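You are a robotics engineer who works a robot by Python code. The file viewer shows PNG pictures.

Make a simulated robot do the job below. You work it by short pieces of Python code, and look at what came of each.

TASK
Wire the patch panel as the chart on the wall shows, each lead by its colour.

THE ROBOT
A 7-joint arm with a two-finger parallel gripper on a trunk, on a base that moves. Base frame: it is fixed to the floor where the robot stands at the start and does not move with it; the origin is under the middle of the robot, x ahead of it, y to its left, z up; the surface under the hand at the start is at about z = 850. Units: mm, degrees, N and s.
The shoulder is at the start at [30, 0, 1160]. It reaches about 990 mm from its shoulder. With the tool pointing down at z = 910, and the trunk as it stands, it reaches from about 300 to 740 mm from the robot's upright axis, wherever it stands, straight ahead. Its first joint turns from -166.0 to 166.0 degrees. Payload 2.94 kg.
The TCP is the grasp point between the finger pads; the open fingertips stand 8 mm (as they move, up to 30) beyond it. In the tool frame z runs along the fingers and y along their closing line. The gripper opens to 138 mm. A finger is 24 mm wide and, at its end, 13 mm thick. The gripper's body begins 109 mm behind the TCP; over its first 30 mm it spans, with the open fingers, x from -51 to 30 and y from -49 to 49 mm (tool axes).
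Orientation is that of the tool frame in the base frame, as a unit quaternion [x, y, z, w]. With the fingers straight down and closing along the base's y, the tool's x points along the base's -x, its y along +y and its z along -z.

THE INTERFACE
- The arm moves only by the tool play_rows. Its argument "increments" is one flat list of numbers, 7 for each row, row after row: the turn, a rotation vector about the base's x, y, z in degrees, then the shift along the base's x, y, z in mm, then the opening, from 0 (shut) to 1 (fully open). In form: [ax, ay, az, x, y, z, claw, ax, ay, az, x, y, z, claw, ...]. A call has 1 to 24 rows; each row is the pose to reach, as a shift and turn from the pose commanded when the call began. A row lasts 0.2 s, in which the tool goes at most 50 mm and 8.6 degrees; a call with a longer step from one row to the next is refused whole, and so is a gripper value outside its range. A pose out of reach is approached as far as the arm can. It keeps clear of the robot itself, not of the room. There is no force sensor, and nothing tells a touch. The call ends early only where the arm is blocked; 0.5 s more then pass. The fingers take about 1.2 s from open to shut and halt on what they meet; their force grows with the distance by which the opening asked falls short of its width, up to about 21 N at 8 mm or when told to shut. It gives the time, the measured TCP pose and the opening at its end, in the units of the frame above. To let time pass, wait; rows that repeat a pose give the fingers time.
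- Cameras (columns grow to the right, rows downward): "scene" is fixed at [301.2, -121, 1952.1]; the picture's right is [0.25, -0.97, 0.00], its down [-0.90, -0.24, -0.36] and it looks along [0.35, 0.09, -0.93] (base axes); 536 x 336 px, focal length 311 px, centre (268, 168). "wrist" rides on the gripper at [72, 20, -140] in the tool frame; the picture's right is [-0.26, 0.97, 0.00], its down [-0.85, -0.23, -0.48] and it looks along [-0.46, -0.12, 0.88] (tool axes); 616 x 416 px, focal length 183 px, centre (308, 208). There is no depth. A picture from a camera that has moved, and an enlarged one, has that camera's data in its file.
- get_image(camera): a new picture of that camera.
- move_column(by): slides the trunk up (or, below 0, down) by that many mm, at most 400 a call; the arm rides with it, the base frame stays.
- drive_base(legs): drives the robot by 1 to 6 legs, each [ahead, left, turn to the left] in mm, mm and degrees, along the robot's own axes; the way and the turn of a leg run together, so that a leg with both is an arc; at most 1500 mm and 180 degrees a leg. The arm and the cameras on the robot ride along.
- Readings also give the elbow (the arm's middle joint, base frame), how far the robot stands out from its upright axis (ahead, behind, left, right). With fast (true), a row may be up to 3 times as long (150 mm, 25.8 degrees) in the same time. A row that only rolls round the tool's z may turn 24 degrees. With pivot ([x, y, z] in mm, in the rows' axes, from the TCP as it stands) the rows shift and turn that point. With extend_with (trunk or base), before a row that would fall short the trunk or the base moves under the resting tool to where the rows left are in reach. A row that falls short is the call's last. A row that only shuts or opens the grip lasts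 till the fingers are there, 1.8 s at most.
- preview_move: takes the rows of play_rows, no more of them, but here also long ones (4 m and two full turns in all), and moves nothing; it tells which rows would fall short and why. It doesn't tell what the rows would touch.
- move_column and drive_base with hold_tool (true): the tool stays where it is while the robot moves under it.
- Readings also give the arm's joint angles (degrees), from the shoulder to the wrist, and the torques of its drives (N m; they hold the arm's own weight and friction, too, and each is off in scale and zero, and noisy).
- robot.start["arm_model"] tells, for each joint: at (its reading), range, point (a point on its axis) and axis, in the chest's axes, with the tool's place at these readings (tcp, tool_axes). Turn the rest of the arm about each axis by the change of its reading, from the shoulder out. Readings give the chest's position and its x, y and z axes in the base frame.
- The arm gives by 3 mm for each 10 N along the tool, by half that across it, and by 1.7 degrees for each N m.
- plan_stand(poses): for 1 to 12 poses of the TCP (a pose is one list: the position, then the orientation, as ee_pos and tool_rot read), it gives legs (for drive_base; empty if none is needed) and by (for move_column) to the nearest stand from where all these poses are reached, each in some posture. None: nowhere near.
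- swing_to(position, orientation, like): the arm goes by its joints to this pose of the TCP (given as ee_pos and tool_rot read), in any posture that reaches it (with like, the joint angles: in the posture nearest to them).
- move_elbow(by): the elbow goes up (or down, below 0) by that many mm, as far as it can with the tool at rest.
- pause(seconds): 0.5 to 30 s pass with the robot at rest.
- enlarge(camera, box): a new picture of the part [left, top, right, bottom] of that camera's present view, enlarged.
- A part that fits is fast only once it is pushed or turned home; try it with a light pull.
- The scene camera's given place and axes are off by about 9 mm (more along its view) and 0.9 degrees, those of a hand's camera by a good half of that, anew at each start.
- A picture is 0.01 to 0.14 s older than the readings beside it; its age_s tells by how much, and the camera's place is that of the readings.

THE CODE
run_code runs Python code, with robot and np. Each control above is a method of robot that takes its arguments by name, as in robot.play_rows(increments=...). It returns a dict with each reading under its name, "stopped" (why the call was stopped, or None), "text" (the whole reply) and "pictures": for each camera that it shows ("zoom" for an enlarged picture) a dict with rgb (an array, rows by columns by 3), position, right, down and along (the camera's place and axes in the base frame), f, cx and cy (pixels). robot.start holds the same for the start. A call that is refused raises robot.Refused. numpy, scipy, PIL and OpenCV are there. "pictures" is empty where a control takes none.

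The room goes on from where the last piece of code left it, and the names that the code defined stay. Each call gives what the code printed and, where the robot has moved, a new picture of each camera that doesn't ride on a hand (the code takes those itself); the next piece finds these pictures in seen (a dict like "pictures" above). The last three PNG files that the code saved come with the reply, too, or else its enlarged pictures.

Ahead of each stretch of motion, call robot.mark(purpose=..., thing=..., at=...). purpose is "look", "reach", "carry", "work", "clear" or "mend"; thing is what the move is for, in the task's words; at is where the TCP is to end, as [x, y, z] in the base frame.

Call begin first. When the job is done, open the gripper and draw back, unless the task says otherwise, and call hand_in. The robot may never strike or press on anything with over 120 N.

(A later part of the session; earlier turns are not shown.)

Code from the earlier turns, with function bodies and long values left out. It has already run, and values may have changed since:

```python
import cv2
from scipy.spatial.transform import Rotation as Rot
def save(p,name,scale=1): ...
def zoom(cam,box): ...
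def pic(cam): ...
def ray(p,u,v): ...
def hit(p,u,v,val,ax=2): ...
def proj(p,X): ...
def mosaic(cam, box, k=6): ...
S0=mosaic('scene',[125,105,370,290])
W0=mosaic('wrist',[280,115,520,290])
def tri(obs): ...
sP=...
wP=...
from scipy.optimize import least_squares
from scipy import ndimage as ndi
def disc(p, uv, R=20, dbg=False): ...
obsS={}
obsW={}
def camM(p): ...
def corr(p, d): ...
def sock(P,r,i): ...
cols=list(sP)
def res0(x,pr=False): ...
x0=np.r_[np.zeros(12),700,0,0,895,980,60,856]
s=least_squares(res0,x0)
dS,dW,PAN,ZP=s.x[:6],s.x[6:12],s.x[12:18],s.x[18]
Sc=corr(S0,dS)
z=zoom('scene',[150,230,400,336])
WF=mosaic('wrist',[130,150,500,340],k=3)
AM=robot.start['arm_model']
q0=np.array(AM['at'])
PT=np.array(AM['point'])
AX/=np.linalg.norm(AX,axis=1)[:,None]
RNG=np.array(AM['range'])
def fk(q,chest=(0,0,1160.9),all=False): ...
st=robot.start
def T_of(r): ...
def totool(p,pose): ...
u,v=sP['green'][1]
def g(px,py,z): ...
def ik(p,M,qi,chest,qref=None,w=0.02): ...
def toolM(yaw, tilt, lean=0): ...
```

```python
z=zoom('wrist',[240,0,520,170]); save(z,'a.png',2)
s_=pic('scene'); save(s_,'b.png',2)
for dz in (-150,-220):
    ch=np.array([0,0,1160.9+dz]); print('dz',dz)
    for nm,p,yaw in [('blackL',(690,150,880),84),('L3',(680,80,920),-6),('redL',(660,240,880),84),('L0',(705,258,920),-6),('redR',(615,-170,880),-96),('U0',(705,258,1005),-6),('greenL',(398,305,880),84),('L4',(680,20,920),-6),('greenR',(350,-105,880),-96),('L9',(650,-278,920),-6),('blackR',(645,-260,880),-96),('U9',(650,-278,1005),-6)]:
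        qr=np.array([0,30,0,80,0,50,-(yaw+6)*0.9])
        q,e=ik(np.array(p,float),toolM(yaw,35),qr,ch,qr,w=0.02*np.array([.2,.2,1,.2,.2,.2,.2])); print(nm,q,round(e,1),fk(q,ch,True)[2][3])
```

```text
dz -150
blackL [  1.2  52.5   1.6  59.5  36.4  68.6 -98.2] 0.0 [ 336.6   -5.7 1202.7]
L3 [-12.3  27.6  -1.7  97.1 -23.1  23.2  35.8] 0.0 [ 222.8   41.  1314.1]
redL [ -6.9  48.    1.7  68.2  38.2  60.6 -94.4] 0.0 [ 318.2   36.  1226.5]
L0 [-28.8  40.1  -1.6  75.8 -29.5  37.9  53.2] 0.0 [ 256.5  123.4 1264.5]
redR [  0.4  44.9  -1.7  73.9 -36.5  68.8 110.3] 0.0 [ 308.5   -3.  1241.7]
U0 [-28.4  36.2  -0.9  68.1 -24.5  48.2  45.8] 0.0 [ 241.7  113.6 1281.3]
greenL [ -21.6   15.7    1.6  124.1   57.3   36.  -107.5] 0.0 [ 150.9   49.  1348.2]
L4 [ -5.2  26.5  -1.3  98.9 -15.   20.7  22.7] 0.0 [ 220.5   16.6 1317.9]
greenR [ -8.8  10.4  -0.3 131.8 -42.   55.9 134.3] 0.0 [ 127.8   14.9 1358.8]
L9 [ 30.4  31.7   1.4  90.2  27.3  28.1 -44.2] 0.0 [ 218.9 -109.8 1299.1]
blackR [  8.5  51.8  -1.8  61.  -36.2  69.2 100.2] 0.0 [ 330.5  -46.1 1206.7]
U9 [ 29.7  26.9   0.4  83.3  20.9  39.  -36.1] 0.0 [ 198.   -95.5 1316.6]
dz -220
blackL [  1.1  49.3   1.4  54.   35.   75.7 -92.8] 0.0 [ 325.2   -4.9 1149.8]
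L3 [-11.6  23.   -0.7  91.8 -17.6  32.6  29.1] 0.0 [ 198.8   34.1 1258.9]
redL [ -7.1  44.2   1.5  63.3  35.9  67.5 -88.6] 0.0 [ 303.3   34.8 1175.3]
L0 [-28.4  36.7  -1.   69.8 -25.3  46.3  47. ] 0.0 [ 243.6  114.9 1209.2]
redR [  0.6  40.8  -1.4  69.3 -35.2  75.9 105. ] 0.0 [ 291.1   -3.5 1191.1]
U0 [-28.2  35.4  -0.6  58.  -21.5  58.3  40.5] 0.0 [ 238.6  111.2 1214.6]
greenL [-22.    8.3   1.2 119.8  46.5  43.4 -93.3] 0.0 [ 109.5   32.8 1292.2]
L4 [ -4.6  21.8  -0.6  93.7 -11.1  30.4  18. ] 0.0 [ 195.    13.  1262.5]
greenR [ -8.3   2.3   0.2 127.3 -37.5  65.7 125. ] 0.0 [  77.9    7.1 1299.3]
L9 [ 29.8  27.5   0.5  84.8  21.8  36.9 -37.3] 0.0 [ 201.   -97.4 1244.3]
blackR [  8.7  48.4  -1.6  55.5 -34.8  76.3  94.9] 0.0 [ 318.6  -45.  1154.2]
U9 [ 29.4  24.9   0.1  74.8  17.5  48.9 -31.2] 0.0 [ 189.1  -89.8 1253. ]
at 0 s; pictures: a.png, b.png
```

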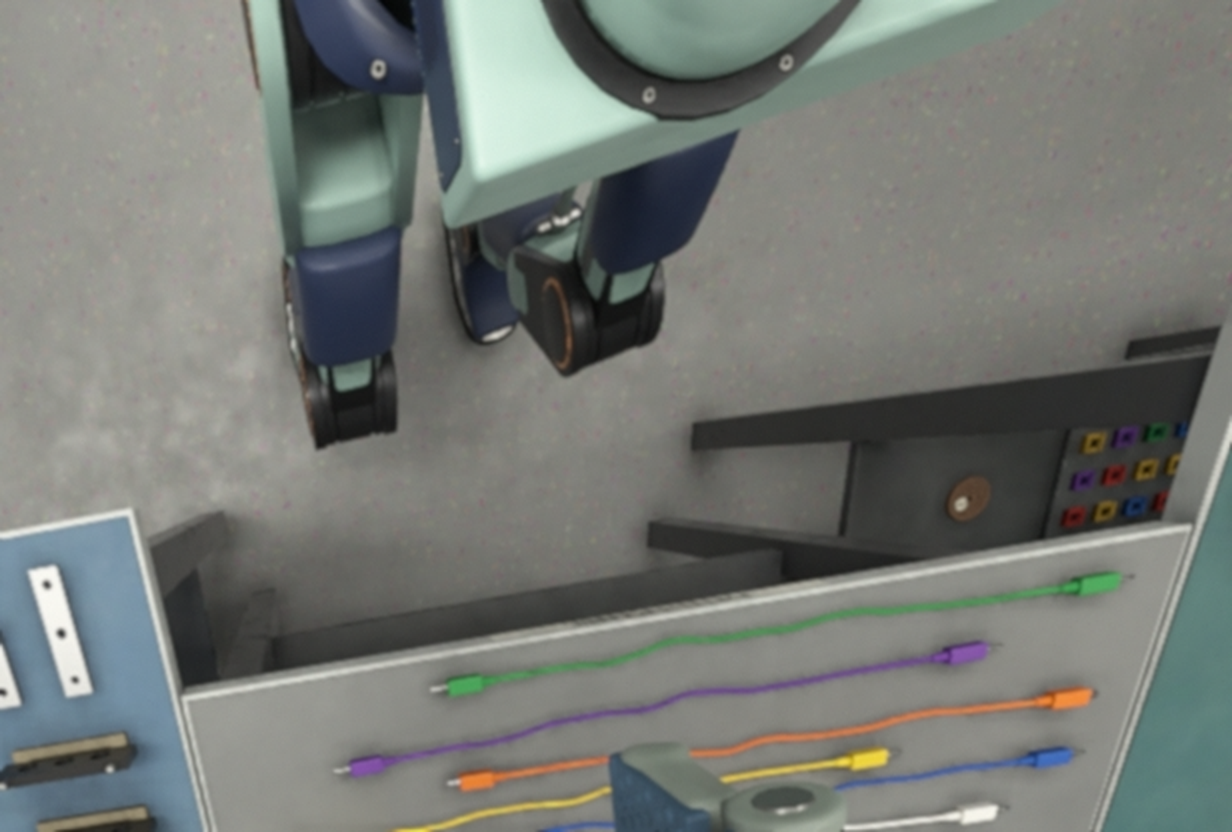

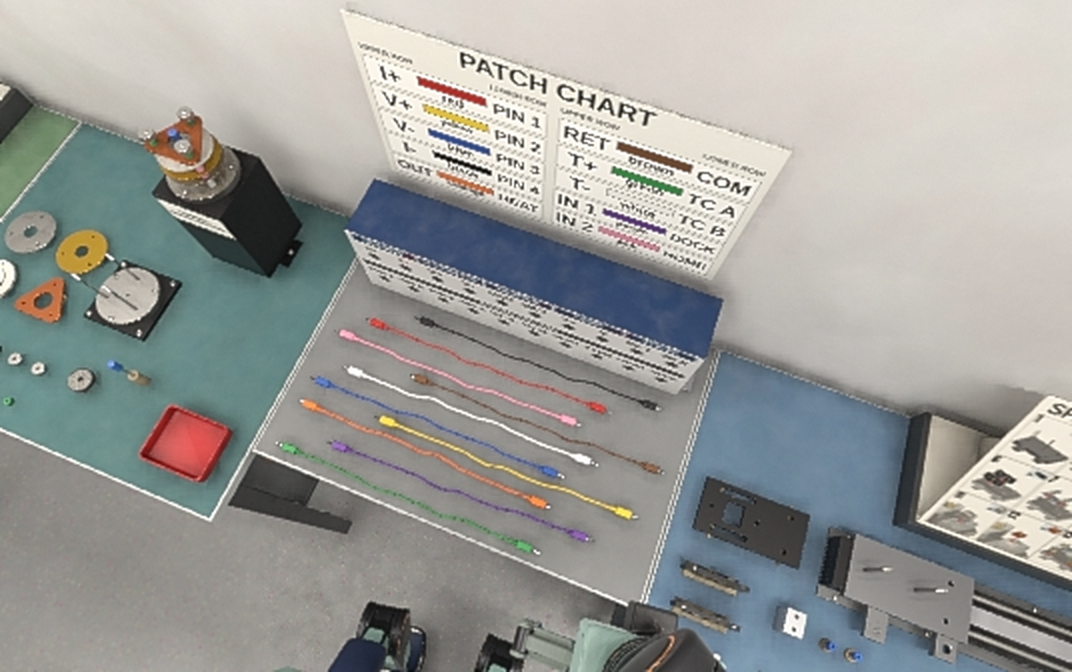

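```python
from scipy.spatial.transform import Slerp
from scipy.interpolate import PchipInterpolator
CMD={'p':np.array(st['ee_pos'],float),'M':Rot.from_quat(st['tool_rot']).as_matrix(),'w':138.}
LAST={'r':st}
def rv(M): return np.degrees(Rot.from_matrix(M).as_rotvec())
def report(r):
    p,M=T_of(r)
    print('t',r['time_s'],'stop',r['stopped'],'pos',p,'err',np.round(p-CMD['p'],2).tolist(),'roterr',np.round(rv(M@CMD['M'].T),2).tolist(),'w',r['width'],'q',np.array(r['joint angles']),'chest',r['chest position'])
def rows_of(poses):
    out=[]
    for p,M,w in poses: out+=list(rv(M@CMD['M'].T))+list(p-CMD['p'])+[float(np.clip(w/138.,0,1))]
    return [float(round(x,4)) for x in out]
def play(poses,quiet=False):
    r=None
    for i in range(0,len(poses),24):
        ch=poses[i:i+24]
        r=robot.play_rows(increments=rows_of(ch)); LAST['r']=r
        CMD.update(p=np.array(ch[-1][0],float),M=ch[-1][1],w=ch[-1][2])
        if r['stopped']: print('STOPPED',r['text']); break
    if not quiet: report(r)
    return r
def path(wps,v=42,om=7.6,n=None,start=None,rnd=0.5,nmin=2):
    # wps: list of (p,M,w); rounded corners, eased ends
    W=[start or (CMD['p'],CMD['M'],CMD['w'])]+list(wps)
    P=np.array([w[0] for w in W],float);Rs=Rot.from_matrix([w[1] for w in W]);ws=np.array([w[2] for w in W],float)
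    seg=[max(np.linalg.norm(P[i+1]-P[i])/v,np.degrees((Rs[i+1]*Rs[i].inv()).magnitude())/om,1e-3) for i in range(len(W)-1)]
    T=np.r_[0,np.cumsum(seg)]; sl=Slerp(T,Rs)
    def at(t):
        t=np.clip(t,0,T[-1]); h=min(rnd*2,t,T[-1]-t)
        ts=np.clip(t+np.linspace(-h,h,9),0,T[-1])
        p=np.array([np.interp(ts,T,P[:,k]).mean() for k in range(3)])
        return p,sl(ts).mean().as_matrix(),float(np.interp(t,T,ws))
    n=n or max(int(np.ceil(T[-1]+1.2)),nmin)
    vel=np.ones(n)
    if n>=4: vel[0]=0.5;vel[-1]=0.35; 
    if n>=7: vel[-2]=0.8
    tt=np.cumsum(vel)/vel.sum()*T[-1]
    out=[at(t) for t in tt]; out[-1]=(P[-1],W[-1][1],ws[-1])
    return out
def prev(poses):
    r=robot.preview_move(increments=rows_of(poses[:24])); print(r['text']); return r
TILT=30; EXT=30.; ZT=850.
def grasp_pose(c,yaw,lean=0,tilt=TILT,clear=1.5,xr=-11.,ext=None):
    # c: plug body centre (xy); rear corner of the finger tips xr along the pin and clear above the table
    ext=EXT if ext is None else ext
    M=toolM(yaw,tilt,lean); a=np.radians(yaw); X=np.array([np.cos(a),np.sin(a),0])
    corner=np.r_[c[:2],ZT+clear]+xr*X
    return corner-M@np.array([12,0,ext]),M
gp,gM=grasp_pose(np.array([691,165.7]),84,lean=-12); print(gp)
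hov=gp-gM[:,2]*110+np.array([-10,0,0]); print(hov)
robot.mark(purpose='reach',thing='black lead, left plug',at=[float(x) for x in gp])
r=robot.move_column(by=-200); print(r['text']); LAST['r']=r
CMD['p']=CMD['p']+np.array([0,0,-200.]); report(r)
w1=pic('wrist')
ps=path([(hov,gM,30)]); print(len(ps)); prev(ps)
```

```text
[682.8 150.9 882.8]
[647.3  98.2 976. ]
time_s: 3.0
ee_pos: [257.1, -231.6, 1120.2]
tool_rot: [0.0, 1.0, 0.0, 0.0]
width: 137.8
joint angles: [1.6, -11.3, -35.8, 93.2, -6.6, 96.0, -37.5]
joint torques: [0.47, -4.81, 1.07, -7.72, -0.15, -0.04, 0.06]
elbow: [-15.1, -19.0, 1318.8]
trunk travel left (down, up): [-181.0, 273.0]
robot x, y, heading: [3.7, -1.4, -0.2]
stands out: [308.0, 283.0, 283.0, 325.0]
chest position: [-0.1, 0.1, 963.6]
chest axes: [[1.0, 0.0, 0.0], [0.0, 1.0, 0.0], [0.0, 0.0, 1.0]]
t 3.0 stop None pos [ 257.1 -231.6 1120.2] err [0.5, 0.6, 0.7] roterr [0.0, 0.0, 0.0] w 137.8 q [  1.6 -11.3 -35.8  93.2  -6.6  96.  -37.5] chest [-0.1, 0.1, 963.6]
14
every row is in reach
at 3 s; pictures: scene
```

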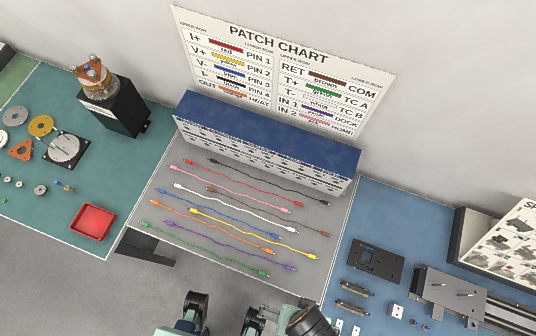

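```python
W1=mosaic('wrist',[290,130,560,340],k=4); W1['pose']=T_of(LAST['r']); W0['pose']=T_of(st)
ps=path([(hov,gM,30)])
ps=[(p,M,max(30,138-108*(i+1)/9)) for i,(p,M,w) in enumerate(ps)]
r=play(ps)
W2=mosaic('wrist',[0,0,616,416],k=3); W2['pose']=T_of(r)
save(W1,'a.png'); save(W2,'b.png')
```

```text
t 6.2 stop None pos [648.5  98.7 976. ] err [1.19, 0.46, 0.04] roterr [0.22, -0.02, 0.26] w 29.7 q [  -7.5   30.6  -16.7   73.9   41.6   69.9 -106.1] chest [-0.4, -0.7, 961.0]
at 6 s; pictures: scene, a.png, b.png
```

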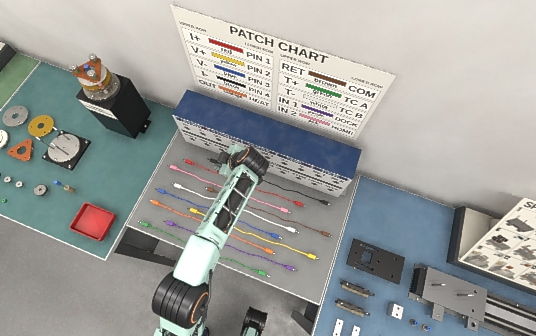

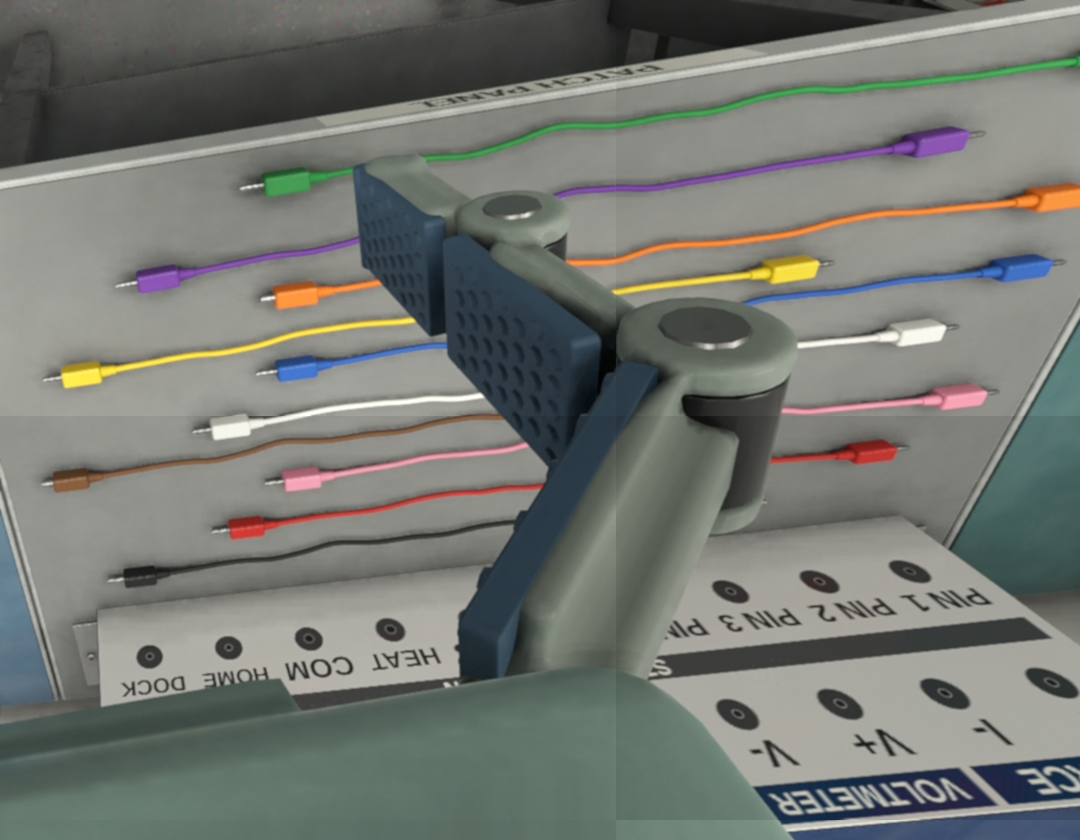

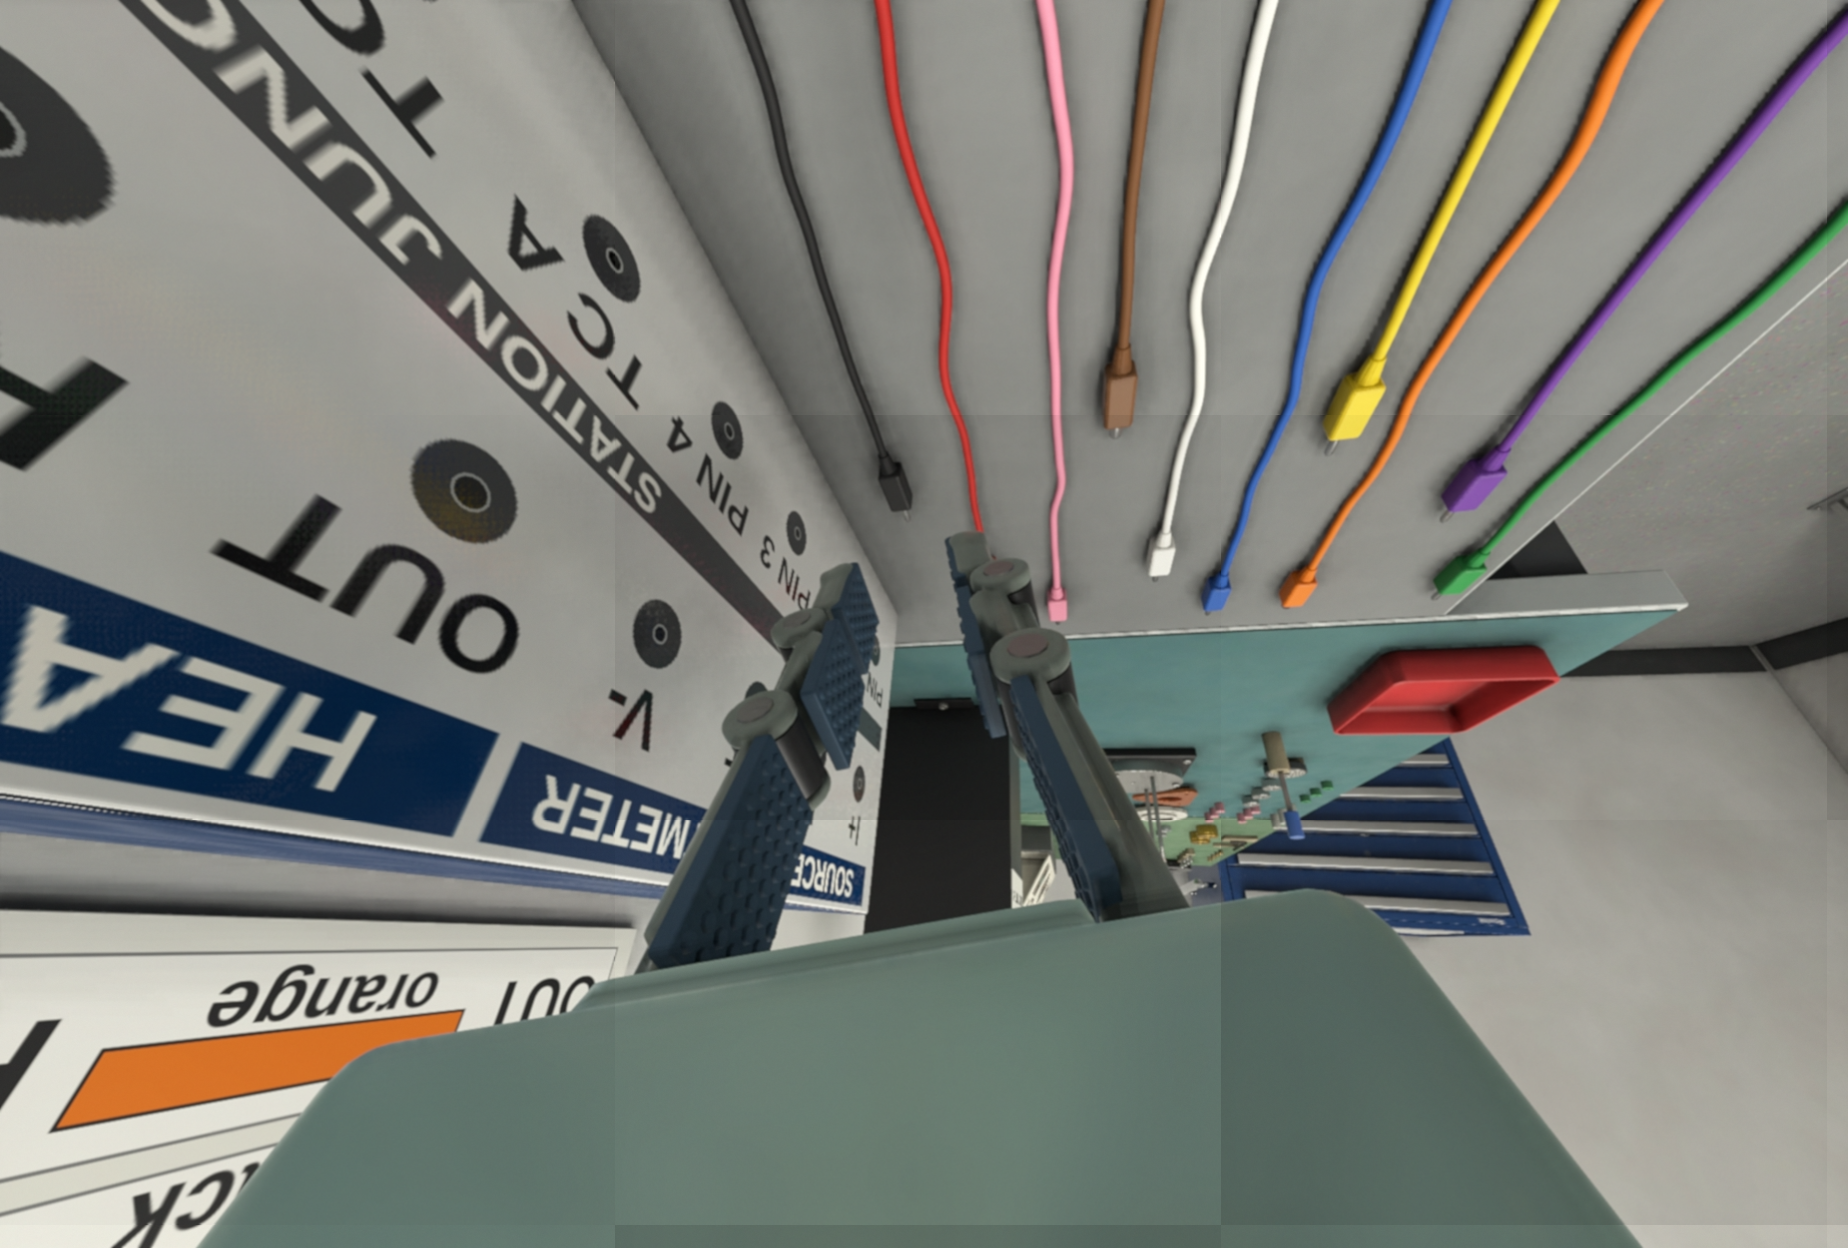

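```python
def pax(P=None):
    P=PAN if P is None else P; a=np.radians(P[2])
    return np.array([np.cos(a),np.sin(a),0]),np.array([-np.sin(a),np.cos(a),0]),np.array([0,0,1.])
def rect(p,c,eu,ev,hw,hh,s):
    # picture p warped on the plane through c; s px per mm; returns image and the map px->3D
    nu,nv=int(2*hw*s),int(2*hh*s)
    uu=(np.arange(nu)+.5)/s-hw; vv=(np.arange(nv)+.5)/s-hh
    X=c+uu[None,:,None]*eu+vv[:,None,None]*ev
    uv=proj(p,X)-.5
    front=((X-p['position'])@p['along'])>1
    uv[~front]=-100
    im=cv2.remap(p['rgb'],uv[...,0].astype(np.float32),uv[...,1].astype(np.float32),cv2.INTER_CUBIC)
    return im,(lambda a,b: c+(a/s-hw)*eu+(b/s-hh)*ev)
def sockrect(p,key,hw=16,s=6):
    n,t,z=pax(); return rect(p,sock(PAN,*key),-t,-z,hw,hw,s)
def sheet(p,hw=16,s=4):
    return np.vstack([np.hstack([sockrect(p,(r,i),hw,s)[0] for i in range(10)]) for r in 'UL'])
save(np.vstack([sheet(corr(W,dW)) for W in (W0,W1,W2)]+[sheet(corr(S0,dS))]),'a.png')
```

```text
at 6 s; pictures: a.png
```

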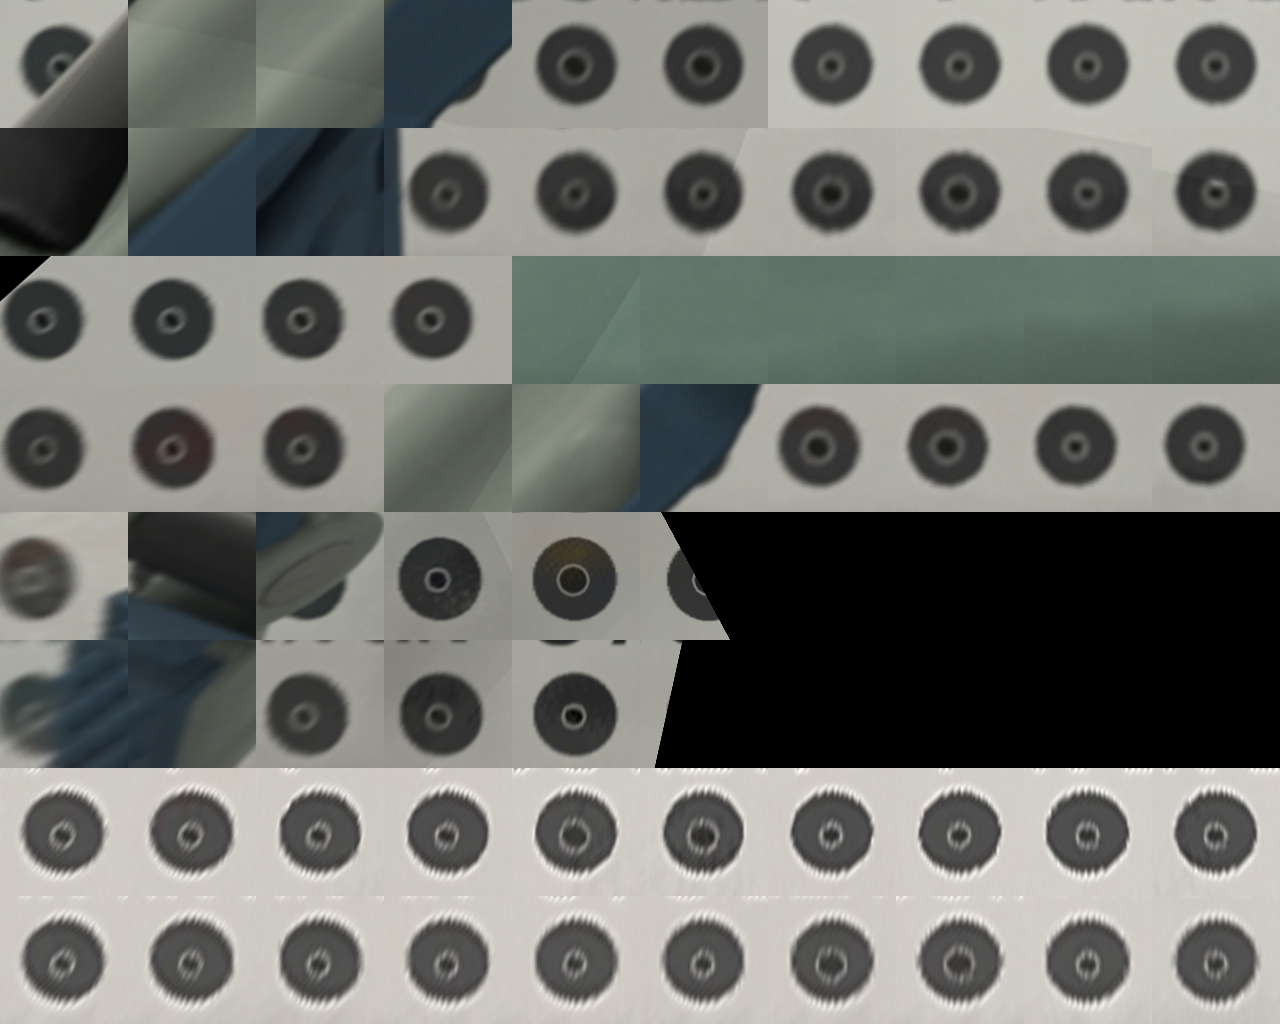

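```python
def find_disc(pc,key,hw=20,s=5):
    im,f=sockrect(pc,key,hw,s); g=im.astype(float).mean(2)
    N=g.shape[0]; yy,xx=np.mgrid[:N,:N]
    # coarse: matched filter
    k=np.mgrid[-13*s:13*s+1,-13*s:13*s+1]; rr=np.hypot(*k)/s
    K=((rr>10.7)&(rr<12.5))/((rr>10.7)&(rr<12.5)).sum()-((rr>5)&(rr<9.3))/((rr>5)&(rr<9.3)).sum()
    R=cv2.matchTemplate(g.astype(np.float32),K.astype(np.float32),cv2.TM_CCORR)
    j,i=np.unravel_index(R.argmax(),R.shape)
    if R.max()<30: return None
    c=np.array([i+13*s,j+13*s],float)
    an=np.linspace(0,2*np.pi,90,endpoint=False); rs=np.arange(7.5,12.6,.1)*s
    sat=im.astype(float).max(2)-im.astype(float).min(2)
    for it in range(2):
        X=c[0]+np.cos(an)[:,None]*rs; Y=c[1]+np.sin(an)[:,None]*rs
        v=ndi.map_coordinates(g,[Y,X],order=1); sa=ndi.map_coordinates(sat,[Y,X],order=1)
        lo=v[:,:6].mean(1); hi=v[:,-6:].mean(1); H=np.percentile(hi,70); L=np.median(lo)
        ok=(hi>L+0.75*(H-L))&(np.abs(lo-L)<0.25*(H-L))&(hi<H*1.2)&(sa[:,-6:].mean(1)<25)&(v.min(1)>3)
        if ok.sum()<62 or H-L<35: return None
        fr=np.clip((hi[:,None]-v)/(hi-lo+1e-6)[:,None],0,1); re=rs[0]+(fr.sum(1)-.5)*.1*s
        A=np.c_[np.cos(an),np.sin(an),np.ones(90),np.cos(2*an),np.sin(2*an)]
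        for _ in range(3):
            x=np.linalg.lstsq(A[ok],re[ok],rcond=None)[0]; e=re-A@x
            ok&=np.abs(e)<max(2.5*e[ok].std(),.1*s)
        c=c+x[:2]
    if ok.sum()<55 or abs(x[2]/s-10)>.8 or e[ok].std()/s>0.25: return None
    X3=f(c[0]+.5,c[1]+.5)
    return proj(pc,X3),x[2]/s,e[ok].std()/s
def detect(p,d):
    pc=corr(p,d); o={}
    for r in 'UL':
        for i in range(10):
            X=sock(PAN,r,i)
            if (X-pc['position'])@pc['along']<20: continue
            u=proj(pc,X); H,W=p['rgb'].shape[:2]
            if not(0<u[0]<W and 0<u[1]<H): continue
            v=X-pc['position']
            if abs(v@pax()[0])/np.linalg.norm(v)<0.25: continue
            f=find_disc(pc,(r,i))
            if f: o[(r,i)]=f[0]
    return o
VIEWS=[]
def addview(p):
    o=detect(p,dW); v={k:p[k] for k in p if k!='rgb'}; v['obs']=o; v['pl']={}; VIEWS.append(v); return v
for W in (W0,W1,W2): print(list(addview(W)['obs']))
oS=detect(S0,dS); print(len(oS))
# plug top-face centres, by hand
VIEWS[0]['pl']={(c,i):np.array(wP[c][i])+.5 for c in cols for i in (0,1) if wP[c][i]}
VIEWS[1]['pl']={('green',1):(287,182),('purple',1):(157,278),('orange',1):(296,295),('yellow',1):(82,375),('blue',1):(296,369),('white',1):(230,427),('brown',1):(71,480),('pink',1):(301,479),('red',1):(246,528),('black',1):(140,576),('purple',0):(941,142),('yellow',0):(792,269),('blue',0):(1025,268),('white',0):(919,332),('pink',0):(962,397),('red',0):(872,452)}
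VIEWS[2]['pl']={('black',0):(895,487),('brown',0):(1120,398),('yellow',0):(1355,407),('purple',0):(1474,487),('white',0):(1161,558),('pink',0):(1058,608),('blue',0):(1216,597),('orange',0):(1299,590),('green',0):(1460,576)}
PK=[(c,i) for c in cols for i in (0,1)]
def BA(views=None,pr=True,sp=0.15,sr=0.04):
    global dS,dW,PAN,ZP,PL0
    views=VIEWS if views is None else views; nv=len(views)
    def f(x):
        ds,dw,P,zp=x[:6],x[6:12],x[12:18],x[18]; pl=x[19:59].reshape(20,2); e=x[59:].reshape(nv,6)
        S=corr(S0,ds); r=[]
        r.append(((proj(S,np.array([sock(P,*k) for k in oS]))-np.array(list(oS.values())))/0.3).ravel())
        PL=np.c_[pl,np.full(20,zp)]
        r.append(((proj(S,PL)-np.array([sP[c][i] for c,i in PK])-.5)/1.0).ravel())
        for v,ee in zip(views,e):
            W=corr(v,dw+ee); k=v['f']/182.8
            if v['obs']:
                X=np.array([sock(P,*kk) for kk in v['obs']]); dist=np.linalg.norm(X-W['position'],axis=1)
                sg=np.hypot(0.06*k,0.08*v['f']/dist)
                r.append(((proj(W,X)-np.array(list(v['obs'].values())))/sg[:,None]).ravel())
            if v['pl']:
                X=np.array([PL[PK.index(kk)] for kk in v['pl']]); dist=np.linalg.norm(X-W['position'],axis=1)
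                sg=np.hypot(1.0,0.5*v['f']/dist)
                r.append(((proj(W,X)-np.array(list(v['pl'].values())))/sg[:,None]).ravel())
            r.append(np.r_[ee[:3]/sr,ee[3:]/sp])
        r.append(np.r_[ds[:3]/0.55,ds[3:]/np.array([7,7,9]),dw[:3]/0.3,dw[3:]/3,(P[5]-60)/0.3])
        return np.concatenate(r)
    x0=np.r_[dS,dW,PAN,ZP,np.array([hit(corr(S0,dS),*sP[c][i],ZP)[:2] for c,i in PK]).ravel(),np.zeros(6*nv)]
    s=least_squares(f,x0,loss='soft_l1',f_scale=2)
    dS,dW,PAN,ZP=s.x[:6],s.x[6:12],s.x[12:18],s.x[18]; PL0=dict(zip(PK,s.x[19:59].reshape(20,2)))
    sd=np.sqrt(np.diag(np.linalg.inv(s.jac.T@s.jac)))
    if pr:
        with np.printoptions(precision=2):
            print('rms',np.sqrt((s.fun**2).mean()),'max',np.abs(s.fun).max());print('dS',dS,'\ndW',dW,sd[6:12],'\nPAN',PAN,sd[12:18],'ZP',ZP,sd[18]); print(s.x[59:].reshape(nv,6)[-6:])
    return s
s=BA()
for v,W in zip(VIEWS,(W0,W1,W2)): v['obs']=detect(W,dW)
s=BA()
```

```text
[('U', 4), ('U', 5), ('U', 6), ('U', 7), ('U', 8), ('U', 9), ('L', 3), ('L', 4), ('L', 5), ('L', 6), ('L', 7), ('L', 8), ('L', 9)]
[('U', 0), ('U', 1), ('U', 2), ('U', 3), ('L', 0), ('L', 1), ('L', 2), ('L', 6), ('L', 7), ('L', 8), ('L', 9)]
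[('U', 0), ('U', 3), ('U', 4), ('L', 2), ('L', 3), ('L', 4)]
20
rms 0.6175519946533772 max 2.6132507269059015
dS [ 0.01  0.82 -0.74 14.3   3.69  0.24] 
dW [-0.3   0.13  0.41  3.04 -1.23 -1.82] [0.04 0.1  0.11 1.06 2.04 2.19] 
PAN [708.06 -13.65  -6.07 897.9  983.08  60.16] [0.7  1.53 0.14 2.85 2.82 0.09] ZP 855.1851180069324 2.8565633588722052
[[ 0.01  0.1  -0.1   0.07 -0.07 -0.09]
 [-0.01 -0.09  0.03 -0.05  0.03  0.13]
 [ 0.   -0.    0.05 -0.02  0.03 -0.04]]
rms 0.6172793401887481 max 2.643759221408839
dS [ 0.01  0.82 -0.73 14.31  3.71  0.24] 
dW [-0.3   0.12  0.42  3.04 -1.26 -1.85] [0.04 0.1  0.11 1.07 2.05 2.19] 
PAN [708.03 -13.72  -6.08 897.87 983.06  60.16] [0.7  1.53 0.14 2.85 2.83 0.09] ZP 855.1639327077664 2.860977909485296
[[ 0.01  0.1  -0.11  0.07 -0.07 -0.09]
 [-0.01 -0.09  0.03 -0.05  0.03  0.13]
 [ 0.   -0.    0.05 -0.02  0.03 -0.04]]
at 6 s; pictures: none, as the robot has not moved
```

```python
Z2=mosaic('wrist',[250,140,370,260],k=6); Z2['pose']=T_of(LAST['r']); save(Z2,'a.png',2)
save(np.hstack([cv2.resize(W0['rgb'][310:640,570:760],None,fx=3,fy=3,interpolation=cv2.INTER_CUBIC),cv2.resize(WF['rgb'][170:335,200:350],None,fx=6,fy=6,interpolation=cv2.INTER_CUBIC)]),'b.png')
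z=zoom('wrist',[360,105,470,160]); save(z,'c.png',2); Zb=z
print(LAST['r']['tool_rot'],LAST['r']['width'])
```

```text
[-0.664, 0.694, 0.099, 0.26] 29.7
at 6 s; pictures: a.png, b.png, c.png
```

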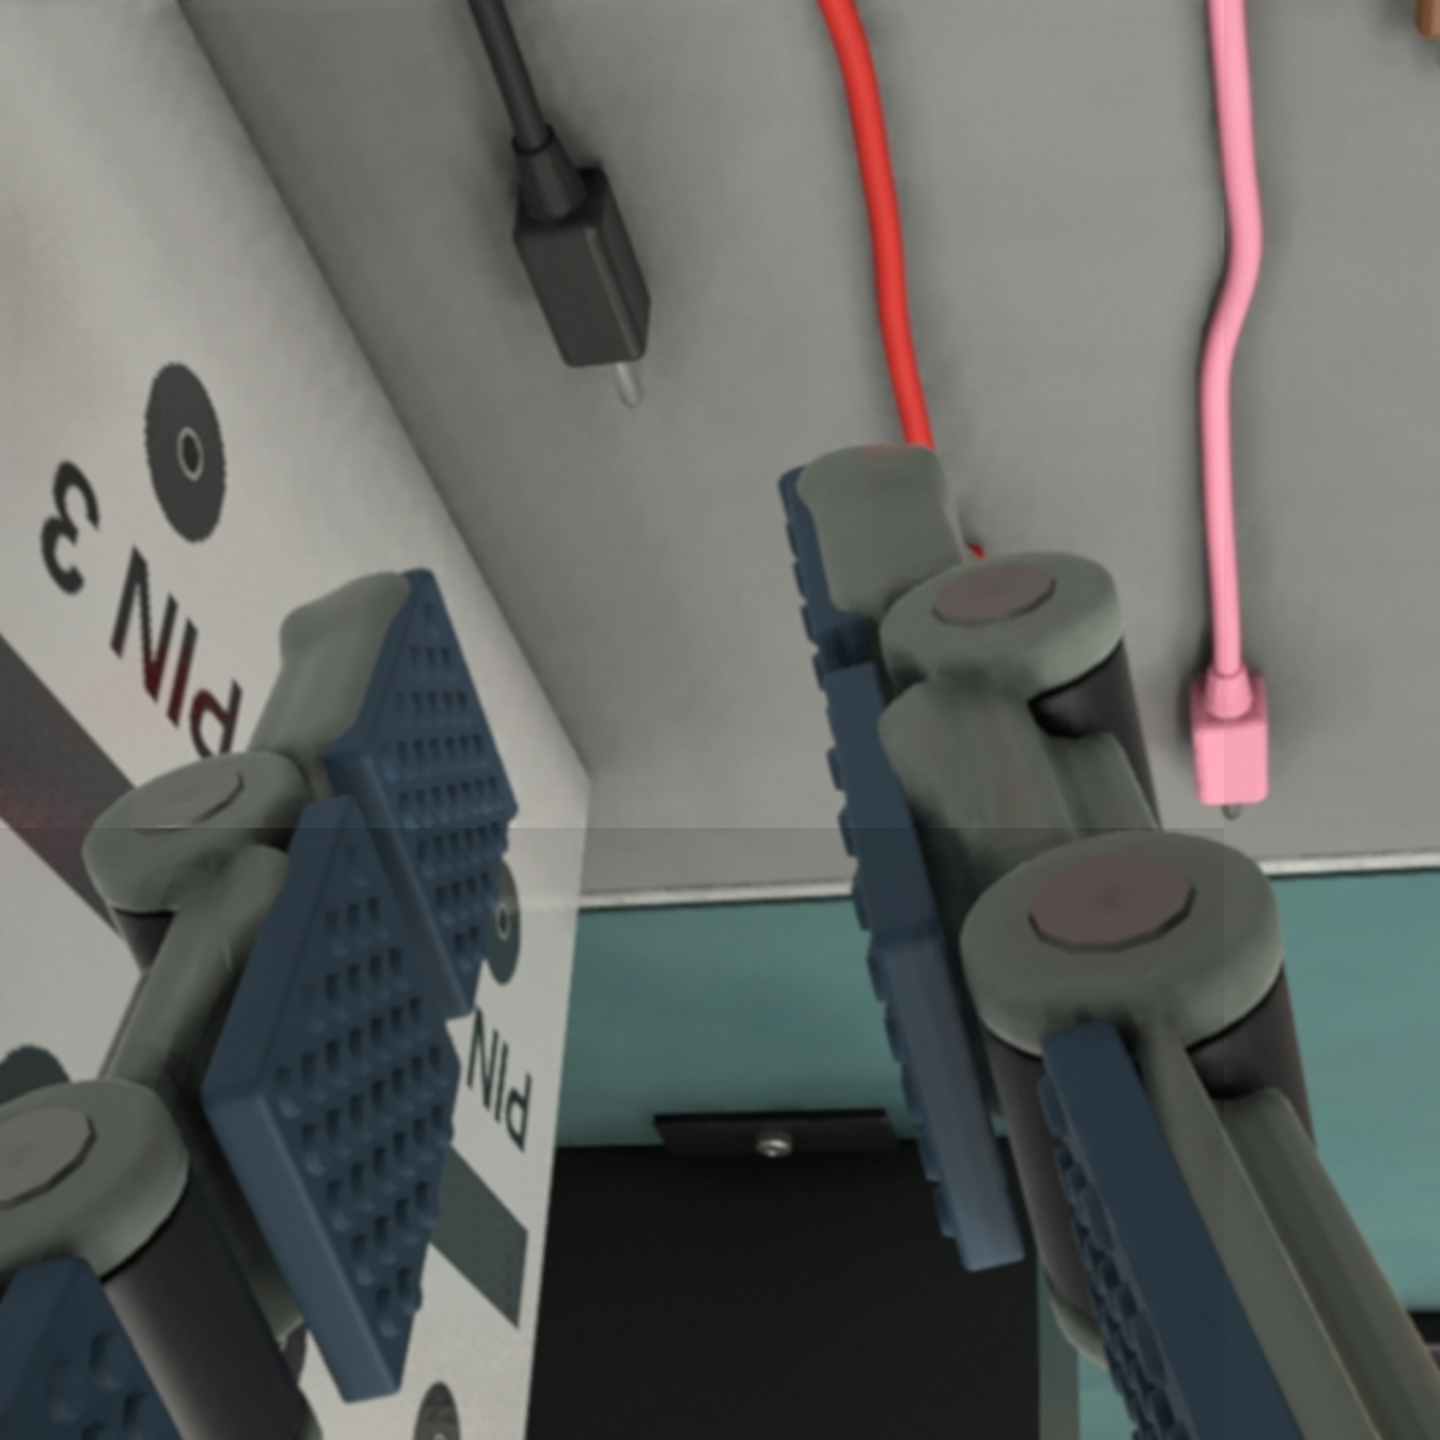

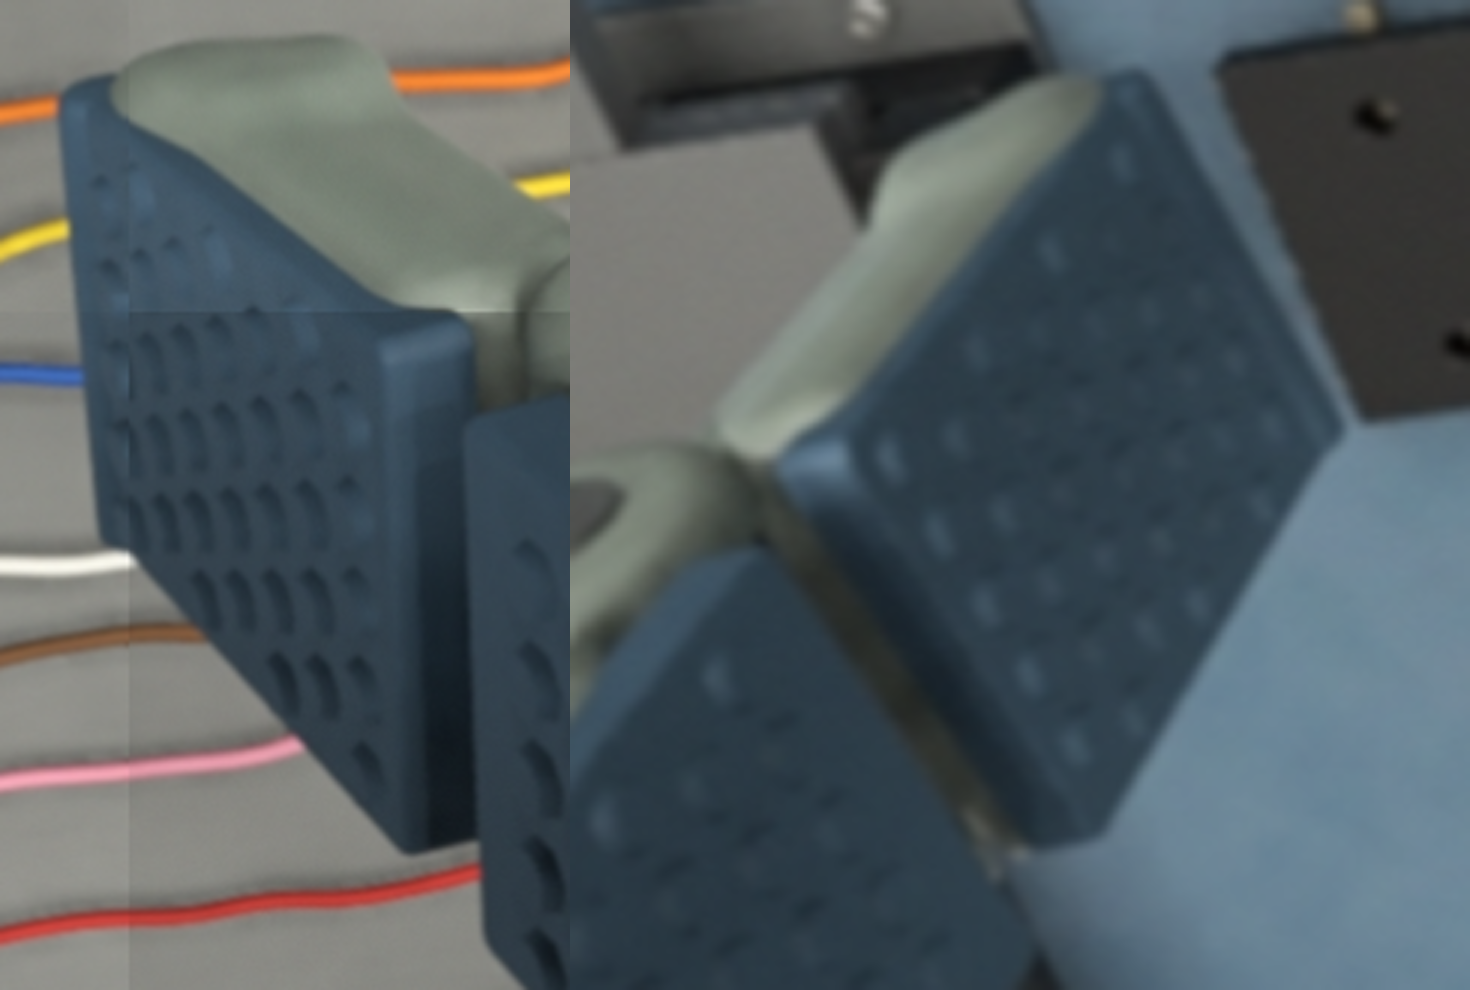

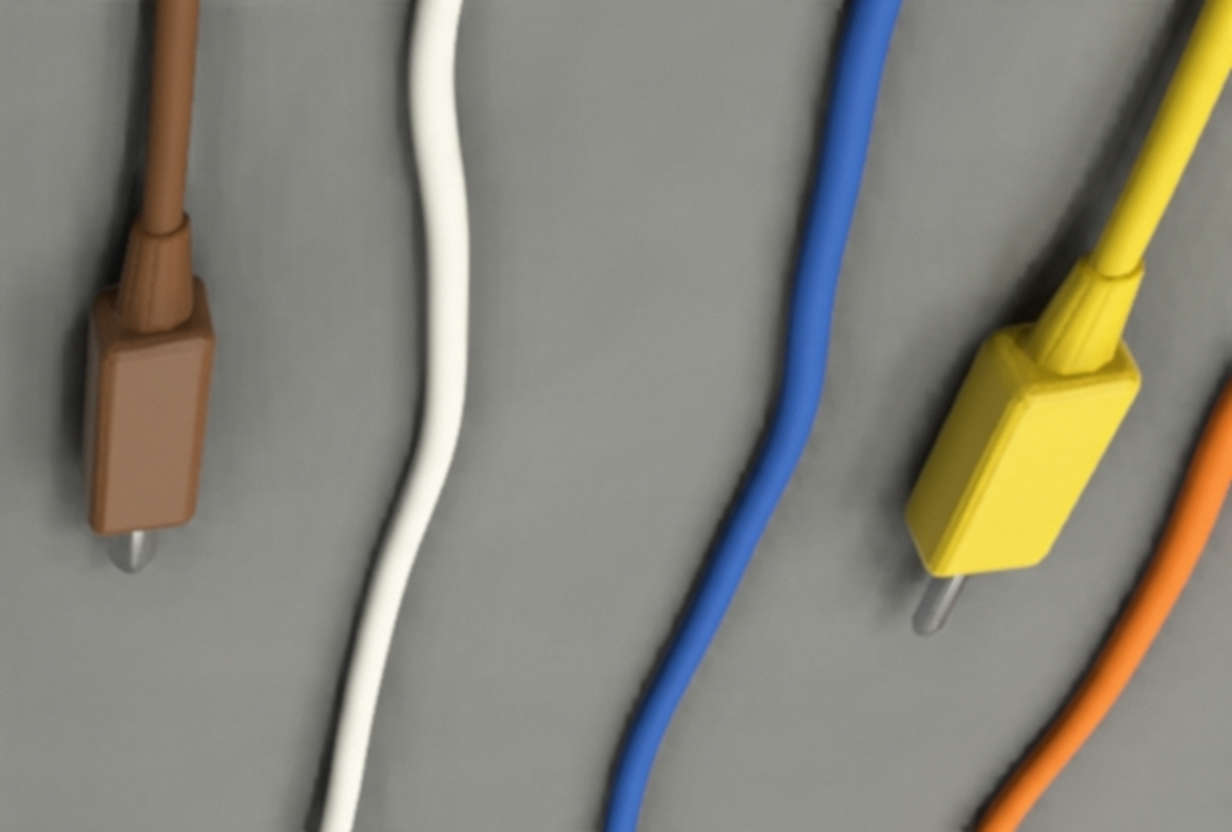

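```python
np.set_printoptions(precision=2)
for W in (W0,W1,W2):
    t_=totool(W,W['pose']); print(t_['position'],np.round(camM(t_).T,4).tolist())
Zt=totool(corr(Z2,dW),Z2['pose']); Wt=totool(corr(WF,dW),T_of(st)); W0t=totool(corr(W0,dW),T_of(st))
print(Zt['position'])
print('L',hit(Zt,432/2,571/2,-14.85,1),hit(Zt,518/2,812/2,-14.85,1),hit(Zt,365/2,755/2,-14.85,1),hit(Zt,470/2,1012/2,-14.85,1),'R',hit(Zt,778/2,478/2,12,0))
print('open R',hit(W0t,570+58/3,310+88/3,68.9,1),hit(W0t,570+100/3,310+545/3,68.9,1),hit(W0t,570+380/3,310+335/3,68.9,1),hit(W0t,570+405/3,310+855/3,68.9,1))
print('open L',hit(Wt,200+578/6,170+70/6,-68.9,1),hit(Wt,200+777/6,170+432/6,-68.9,1),hit(Wt,200+275/6,170+425/6,-68.9,1),hit(Wt,200+538/6,170+835/6,-68.9,1))
# table height from the panel's foot
Zc=corr(Z2,dW); n,t,zz=pax()
def hitpl(p,u,v,c,n):
    o,d=ray(p,u,v); return o+d*((c-o)@n)/(d@n)
for uv in [(180,0),(370,370),(590,775)]: print('foot',hitpl(Zc,uv[0]/2,uv[1]/2,sock(PAN,'L',0),n))
Zbc=corr(Zb,dW)
for zt in (860,862):
    c=[hit(Zbc,u/2,v/2,zt) for u,v in [(1022,402),(1142,382),(1042,564),(925,576)]]; print(zt,c,np.linalg.norm(c[0]-c[1]),np.linalg.norm(c[1]-c[2]))
print(hit(Zbc,922/2,632/2,856),hit(Zbc,1122/2,268/2,856))
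```

```text
[  73.5   18.8 -139.6] [[-0.2631, 0.9648, -0.0002], [-0.8481, -0.2313, -0.4768], [-0.46, -0.1253, 0.879]]
[  74.1   20.7 -139.9] [[-0.2621, 0.9651, -0.0002], [-0.8487, -0.2306, -0.4759], [-0.4593, -0.1246, 0.8795]]
[  72.26   21.61 -139.93] [[-0.2639, 0.9645, 0.0024], [-0.849, -0.2311, -0.4752], [-0.4578, -0.1275, 0.8799]]
[  73.38   25.07 -140.96]
L [ 11.3  -14.85  31.1 ] [-12.43 -14.85  30.61] [ 13.42 -14.85  -6.92] [ -9.08 -14.85  -6.11] R [12.   15.38 29.42]
open R [10.97 68.9  13.88] [-14.54  68.9   14.17] [ 12.83  68.9  -22.72] [-11.3   68.9  -22.67]
open L [ 14.37 -68.9    5.17] [ -8.77 -68.9    4.83] [ 15.65 -68.9  -27.21] [ -7.76 -68.9  -27.42]
foot [721.54 113.09 848.68]
foot [728.33 176.85 850.17]
foot [740.66 292.61 848.67]
860 [array([493.  , 155.55, 860.  ]), array([482.45, 156.12, 860.  ]), array([484.66, 180.31, 860.  ]), array([496.27, 178.84, 860.  ])] 10.57058428464085 24.296795093044587
862 [array([494.04, 153.63, 862.  ]), array([483.59, 154.19, 862.  ]), array([485.78, 178.14, 862.  ]), array([497.27, 176.68, 862.  ])] 10.461492424394914 24.046044282744806
[492.39 192.65 856.  ] [486.44 144.37 856.  ]
at 6 s; pictures: none, as the robot has not moved
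```

```python
MN_R=np.mean([camM(totool(W,W['pose'])) for W in (W0,W1,W2)],0); U_,_,V_=np.linalg.svd(MN_R); MN_R=U_@V_
MN_P=np.array([72.,20,-140])
def mount(dw): return MN_P+dw[3:6], MN_R@Rot.from_rotvec(np.radians(dw[:3])).as_matrix()
def camat(p,pose,dw=None):
    mp,mR=mount(dW if dw is None else dw); t,M=pose; C=M@mR
    q=dict(p); q.update(position=t+M@mp,right=C[:,0],down=C[:,1],along=C[:,2]); return q
I0=(np.zeros(3),np.eye(3))
def nudge(pose,e): return pose[0]+e[3:6], Rot.from_rotvec(np.radians(e[:3])).as_matrix()@pose[1]
def pose_from_cam(p):
    M=camM(p)@MN_R.T; return np.array(p['position'])-M@MN_P,M
for v,c in zip(VIEWS,[None,None,(hov,gM)]): v['cmd']=c
FO=[(W0,(570+58/3,310+88/3),'tn',1,137.8),(W0,(570+100/3,310+545/3),'tf',1,137.8),(W0,(570+380/3,310+335/3),'bn',1,137.8),(W0,(570+405/3,310+855/3),'bf',1,137.8),
(WF,(200+578/6,170+70/6),'tn',-1,137.8),(WF,(200+777/6,170+432/6),'tf',-1,137.8),(WF,(200+275/6,170+425/6),'bn',-1,137.8),(WF,(200+538/6,170+835/6),'bf',-1,137.8),
(Z2,(216,285.5),'tn',-1,29.7),(Z2,(259,406),'tf',-1,29.7),(Z2,(365/2,755/2),'bn',-1,29.7),(Z2,(235,506),'bf',-1,29.7),(Z2,(389,239),'tn',1,29.7)]
FO=[({k:p[k] for k in('f','cx','cy')},)+tuple(o) for p,*o in FO]
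FG=np.array([11.7,8,30,35.,11.7,0]); dW=np.r_[dW[:3],2,3.5,-.5]
def BA(views=None,pr=True):
    global dS,dW,PAN,ZP,PL0,FG
    views=VIEWS if views is None else views; nv=len(views)
    def f(x):
        ds,dw,P,zp=x[:6],x[6:12],x[12:18],x[18]; pl=x[19:59].reshape(20,2); fg=x[59:65]; e=x[65:].reshape(nv,6)
        S=corr(S0,ds); r=[]
        r.append(((proj(S,np.array([sock(P,*k) for k in oS]))-np.array(list(oS.values())))/0.3).ravel())
        PL=np.c_[pl,np.full(20,zp)]
        r.append(((proj(S,PL)-np.array([sP[c][i] for c,i in PK])-.5)/1.0).ravel())
        for p,uv,kind,sd,w in FO:
            z=fg[1] if w>100 else fg[2]
            X=np.array([(fg[0] if kind[0]=='t' else fg[4])*(1 if kind[1]=='n' else -1)+(fg[5] if kind[0]=='b' else 0),sd*w/2,z-(fg[3] if kind[0]=='b' else 0)])
            r.append((proj(camat(p,I0,dw),X)-uv)/(p['f']/182.8)/(0.3 if kind[0]=='t' else 0.6))
        r.append(np.array([(fg[0]-11.8)/.4,(fg[1]-8)/.6,(fg[2]-29.5)/1,fg[5]/1.5]))
        for v,ee in zip(views,e):
            T=nudge(v['pose'],ee); W=camat(v,T,dw); k=v['f']/182.8
            if v['obs']:
                X=np.array([sock(P,*kk) for kk in v['obs']]); dist=np.linalg.norm(X-W['position'],axis=1)
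                sg=np.hypot(0.05*k,0.08*v['f']/dist)
                r.append(((proj(W,X)-np.array(list(v['obs'].values())))/sg[:,None]).ravel())
            if v['pl']:
                X=np.array([PL[PK.index(kk)] for kk in v['pl']]); dist=np.linalg.norm(X-W['position'],axis=1)
                sg=np.hypot(1.0,0.5*v['f']/dist)
                r.append(((proj(W,X)-np.array(list(v['pl'].values())))/sg[:,None]).ravel())
            r.append(np.r_[ee[:3]/0.12,ee[3:]/0.6])
            pc=pose_from_cam(v); r.append(np.r_[rv(T[1]@pc[1].T)/0.12,(T[0]-pc[0])/1.0])
        r.append(np.r_[ds[:3]/0.55,ds[3:]/np.array([7,7,9]),dw[:3]/0.3,dw[3:]/3,(P[5]-60)/0.2])
        return np.concatenate(r)
    x0=np.r_[dS,dW,PAN,ZP,np.array([hit(corr(S0,dS),*sP[c][i],ZP)[:2] for c,i in PK]).ravel(),FG,np.concatenate([v.get('e',np.zeros(6)) for v in views])]
    s=least_squares(f,x0,loss='soft_l1',f_scale=2,max_nfev=15)
    dS,dW,PAN,ZP=s.x[:6],s.x[6:12],s.x[12:18],s.x[18]; PL0=dict(zip(PK,s.x[19:59].reshape(20,2))); FG=s.x[59:65]
    for v,ee in zip(views,s.x[65:].reshape(nv,6)): v['e']=ee
    sd=np.sqrt(np.diag(np.linalg.inv(s.jac.T@s.jac)))
    if pr:
        print('rms',np.sqrt((s.fun**2).mean()),'max',np.abs(s.fun).max());print('dS',dS,'\ndW',dW,sd[6:12],'\nPAN',PAN,sd[12:18],'ZP',ZP,sd[18],'FG',FG)
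        for v in views[-8:]:
            T=nudge(v['pose'],v['e']); pc=pose_from_cam(v)
            print(' true-read',v['e'],'true-cam',rv(T[1]@pc[1].T),T[0]-pc[0],'true-cmd',(rv(T[1]@v['cmd'][1].T),T[0]-v['cmd'][0]) if v.get('cmd') else '')
    return s
s=BA()
T2=nudge(VIEWS[2]['pose'],VIEWS[2]['e']); Zc=camat(Z2,T2); n,t,zz=pax()
for uv in [(180,0),(370,370),(590,775)]: print('foot',hitpl(Zc,uv[0]/2,uv[1]/2,sock(PAN,'L',0),n))
print(PL0[('black',0)])
```

```text
rms 0.8374311771744214 max 4.331511791241982
dS [ 0.03  0.81 -0.73 14.28  3.69  0.44] 
dW [-0.32  0.22  0.41  1.67  3.82 -0.72] [0.06 0.07 0.07 0.25 0.24 0.59] 
PAN [708.34 -13.5   -6.08 897.93 983.04  60.12] [0.6  0.6  0.08 0.8  0.73 0.07] ZP 855.2603521757247 0.8687281152006678 FG [11.88  8.22 29.96 34.78 11.7   0.41]
 true-read [-0.07  0.01  0.03 -0.2  -0.14  0.1 ] true-cam [-0.1   0.07  0.03] [1.14 0.99 0.43] true-cmd 
 true-read [-0.06  0.09 -0.02 -0.25 -0.11 -0.05] true-cam [-0.11  0.1  -0.08] [ 1.81 -1.    0.05] true-cmd 
 true-read [-0.06  0.03 -0.19 -0.25  0.15 -0.02] true-cam [-0.    0.07 -0.09] [1.01 0.36 0.59] true-cmd (array([0.16, 0.01, 0.07]), array([0.94, 0.61, 0.02]))
foot [721.85 113.44 848.43]
foot [728.65 177.24 849.94]
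foot [740.99 293.09 848.44]
[689.59 163.29]
at 6 s; pictures: none, as the robot has not moved
```

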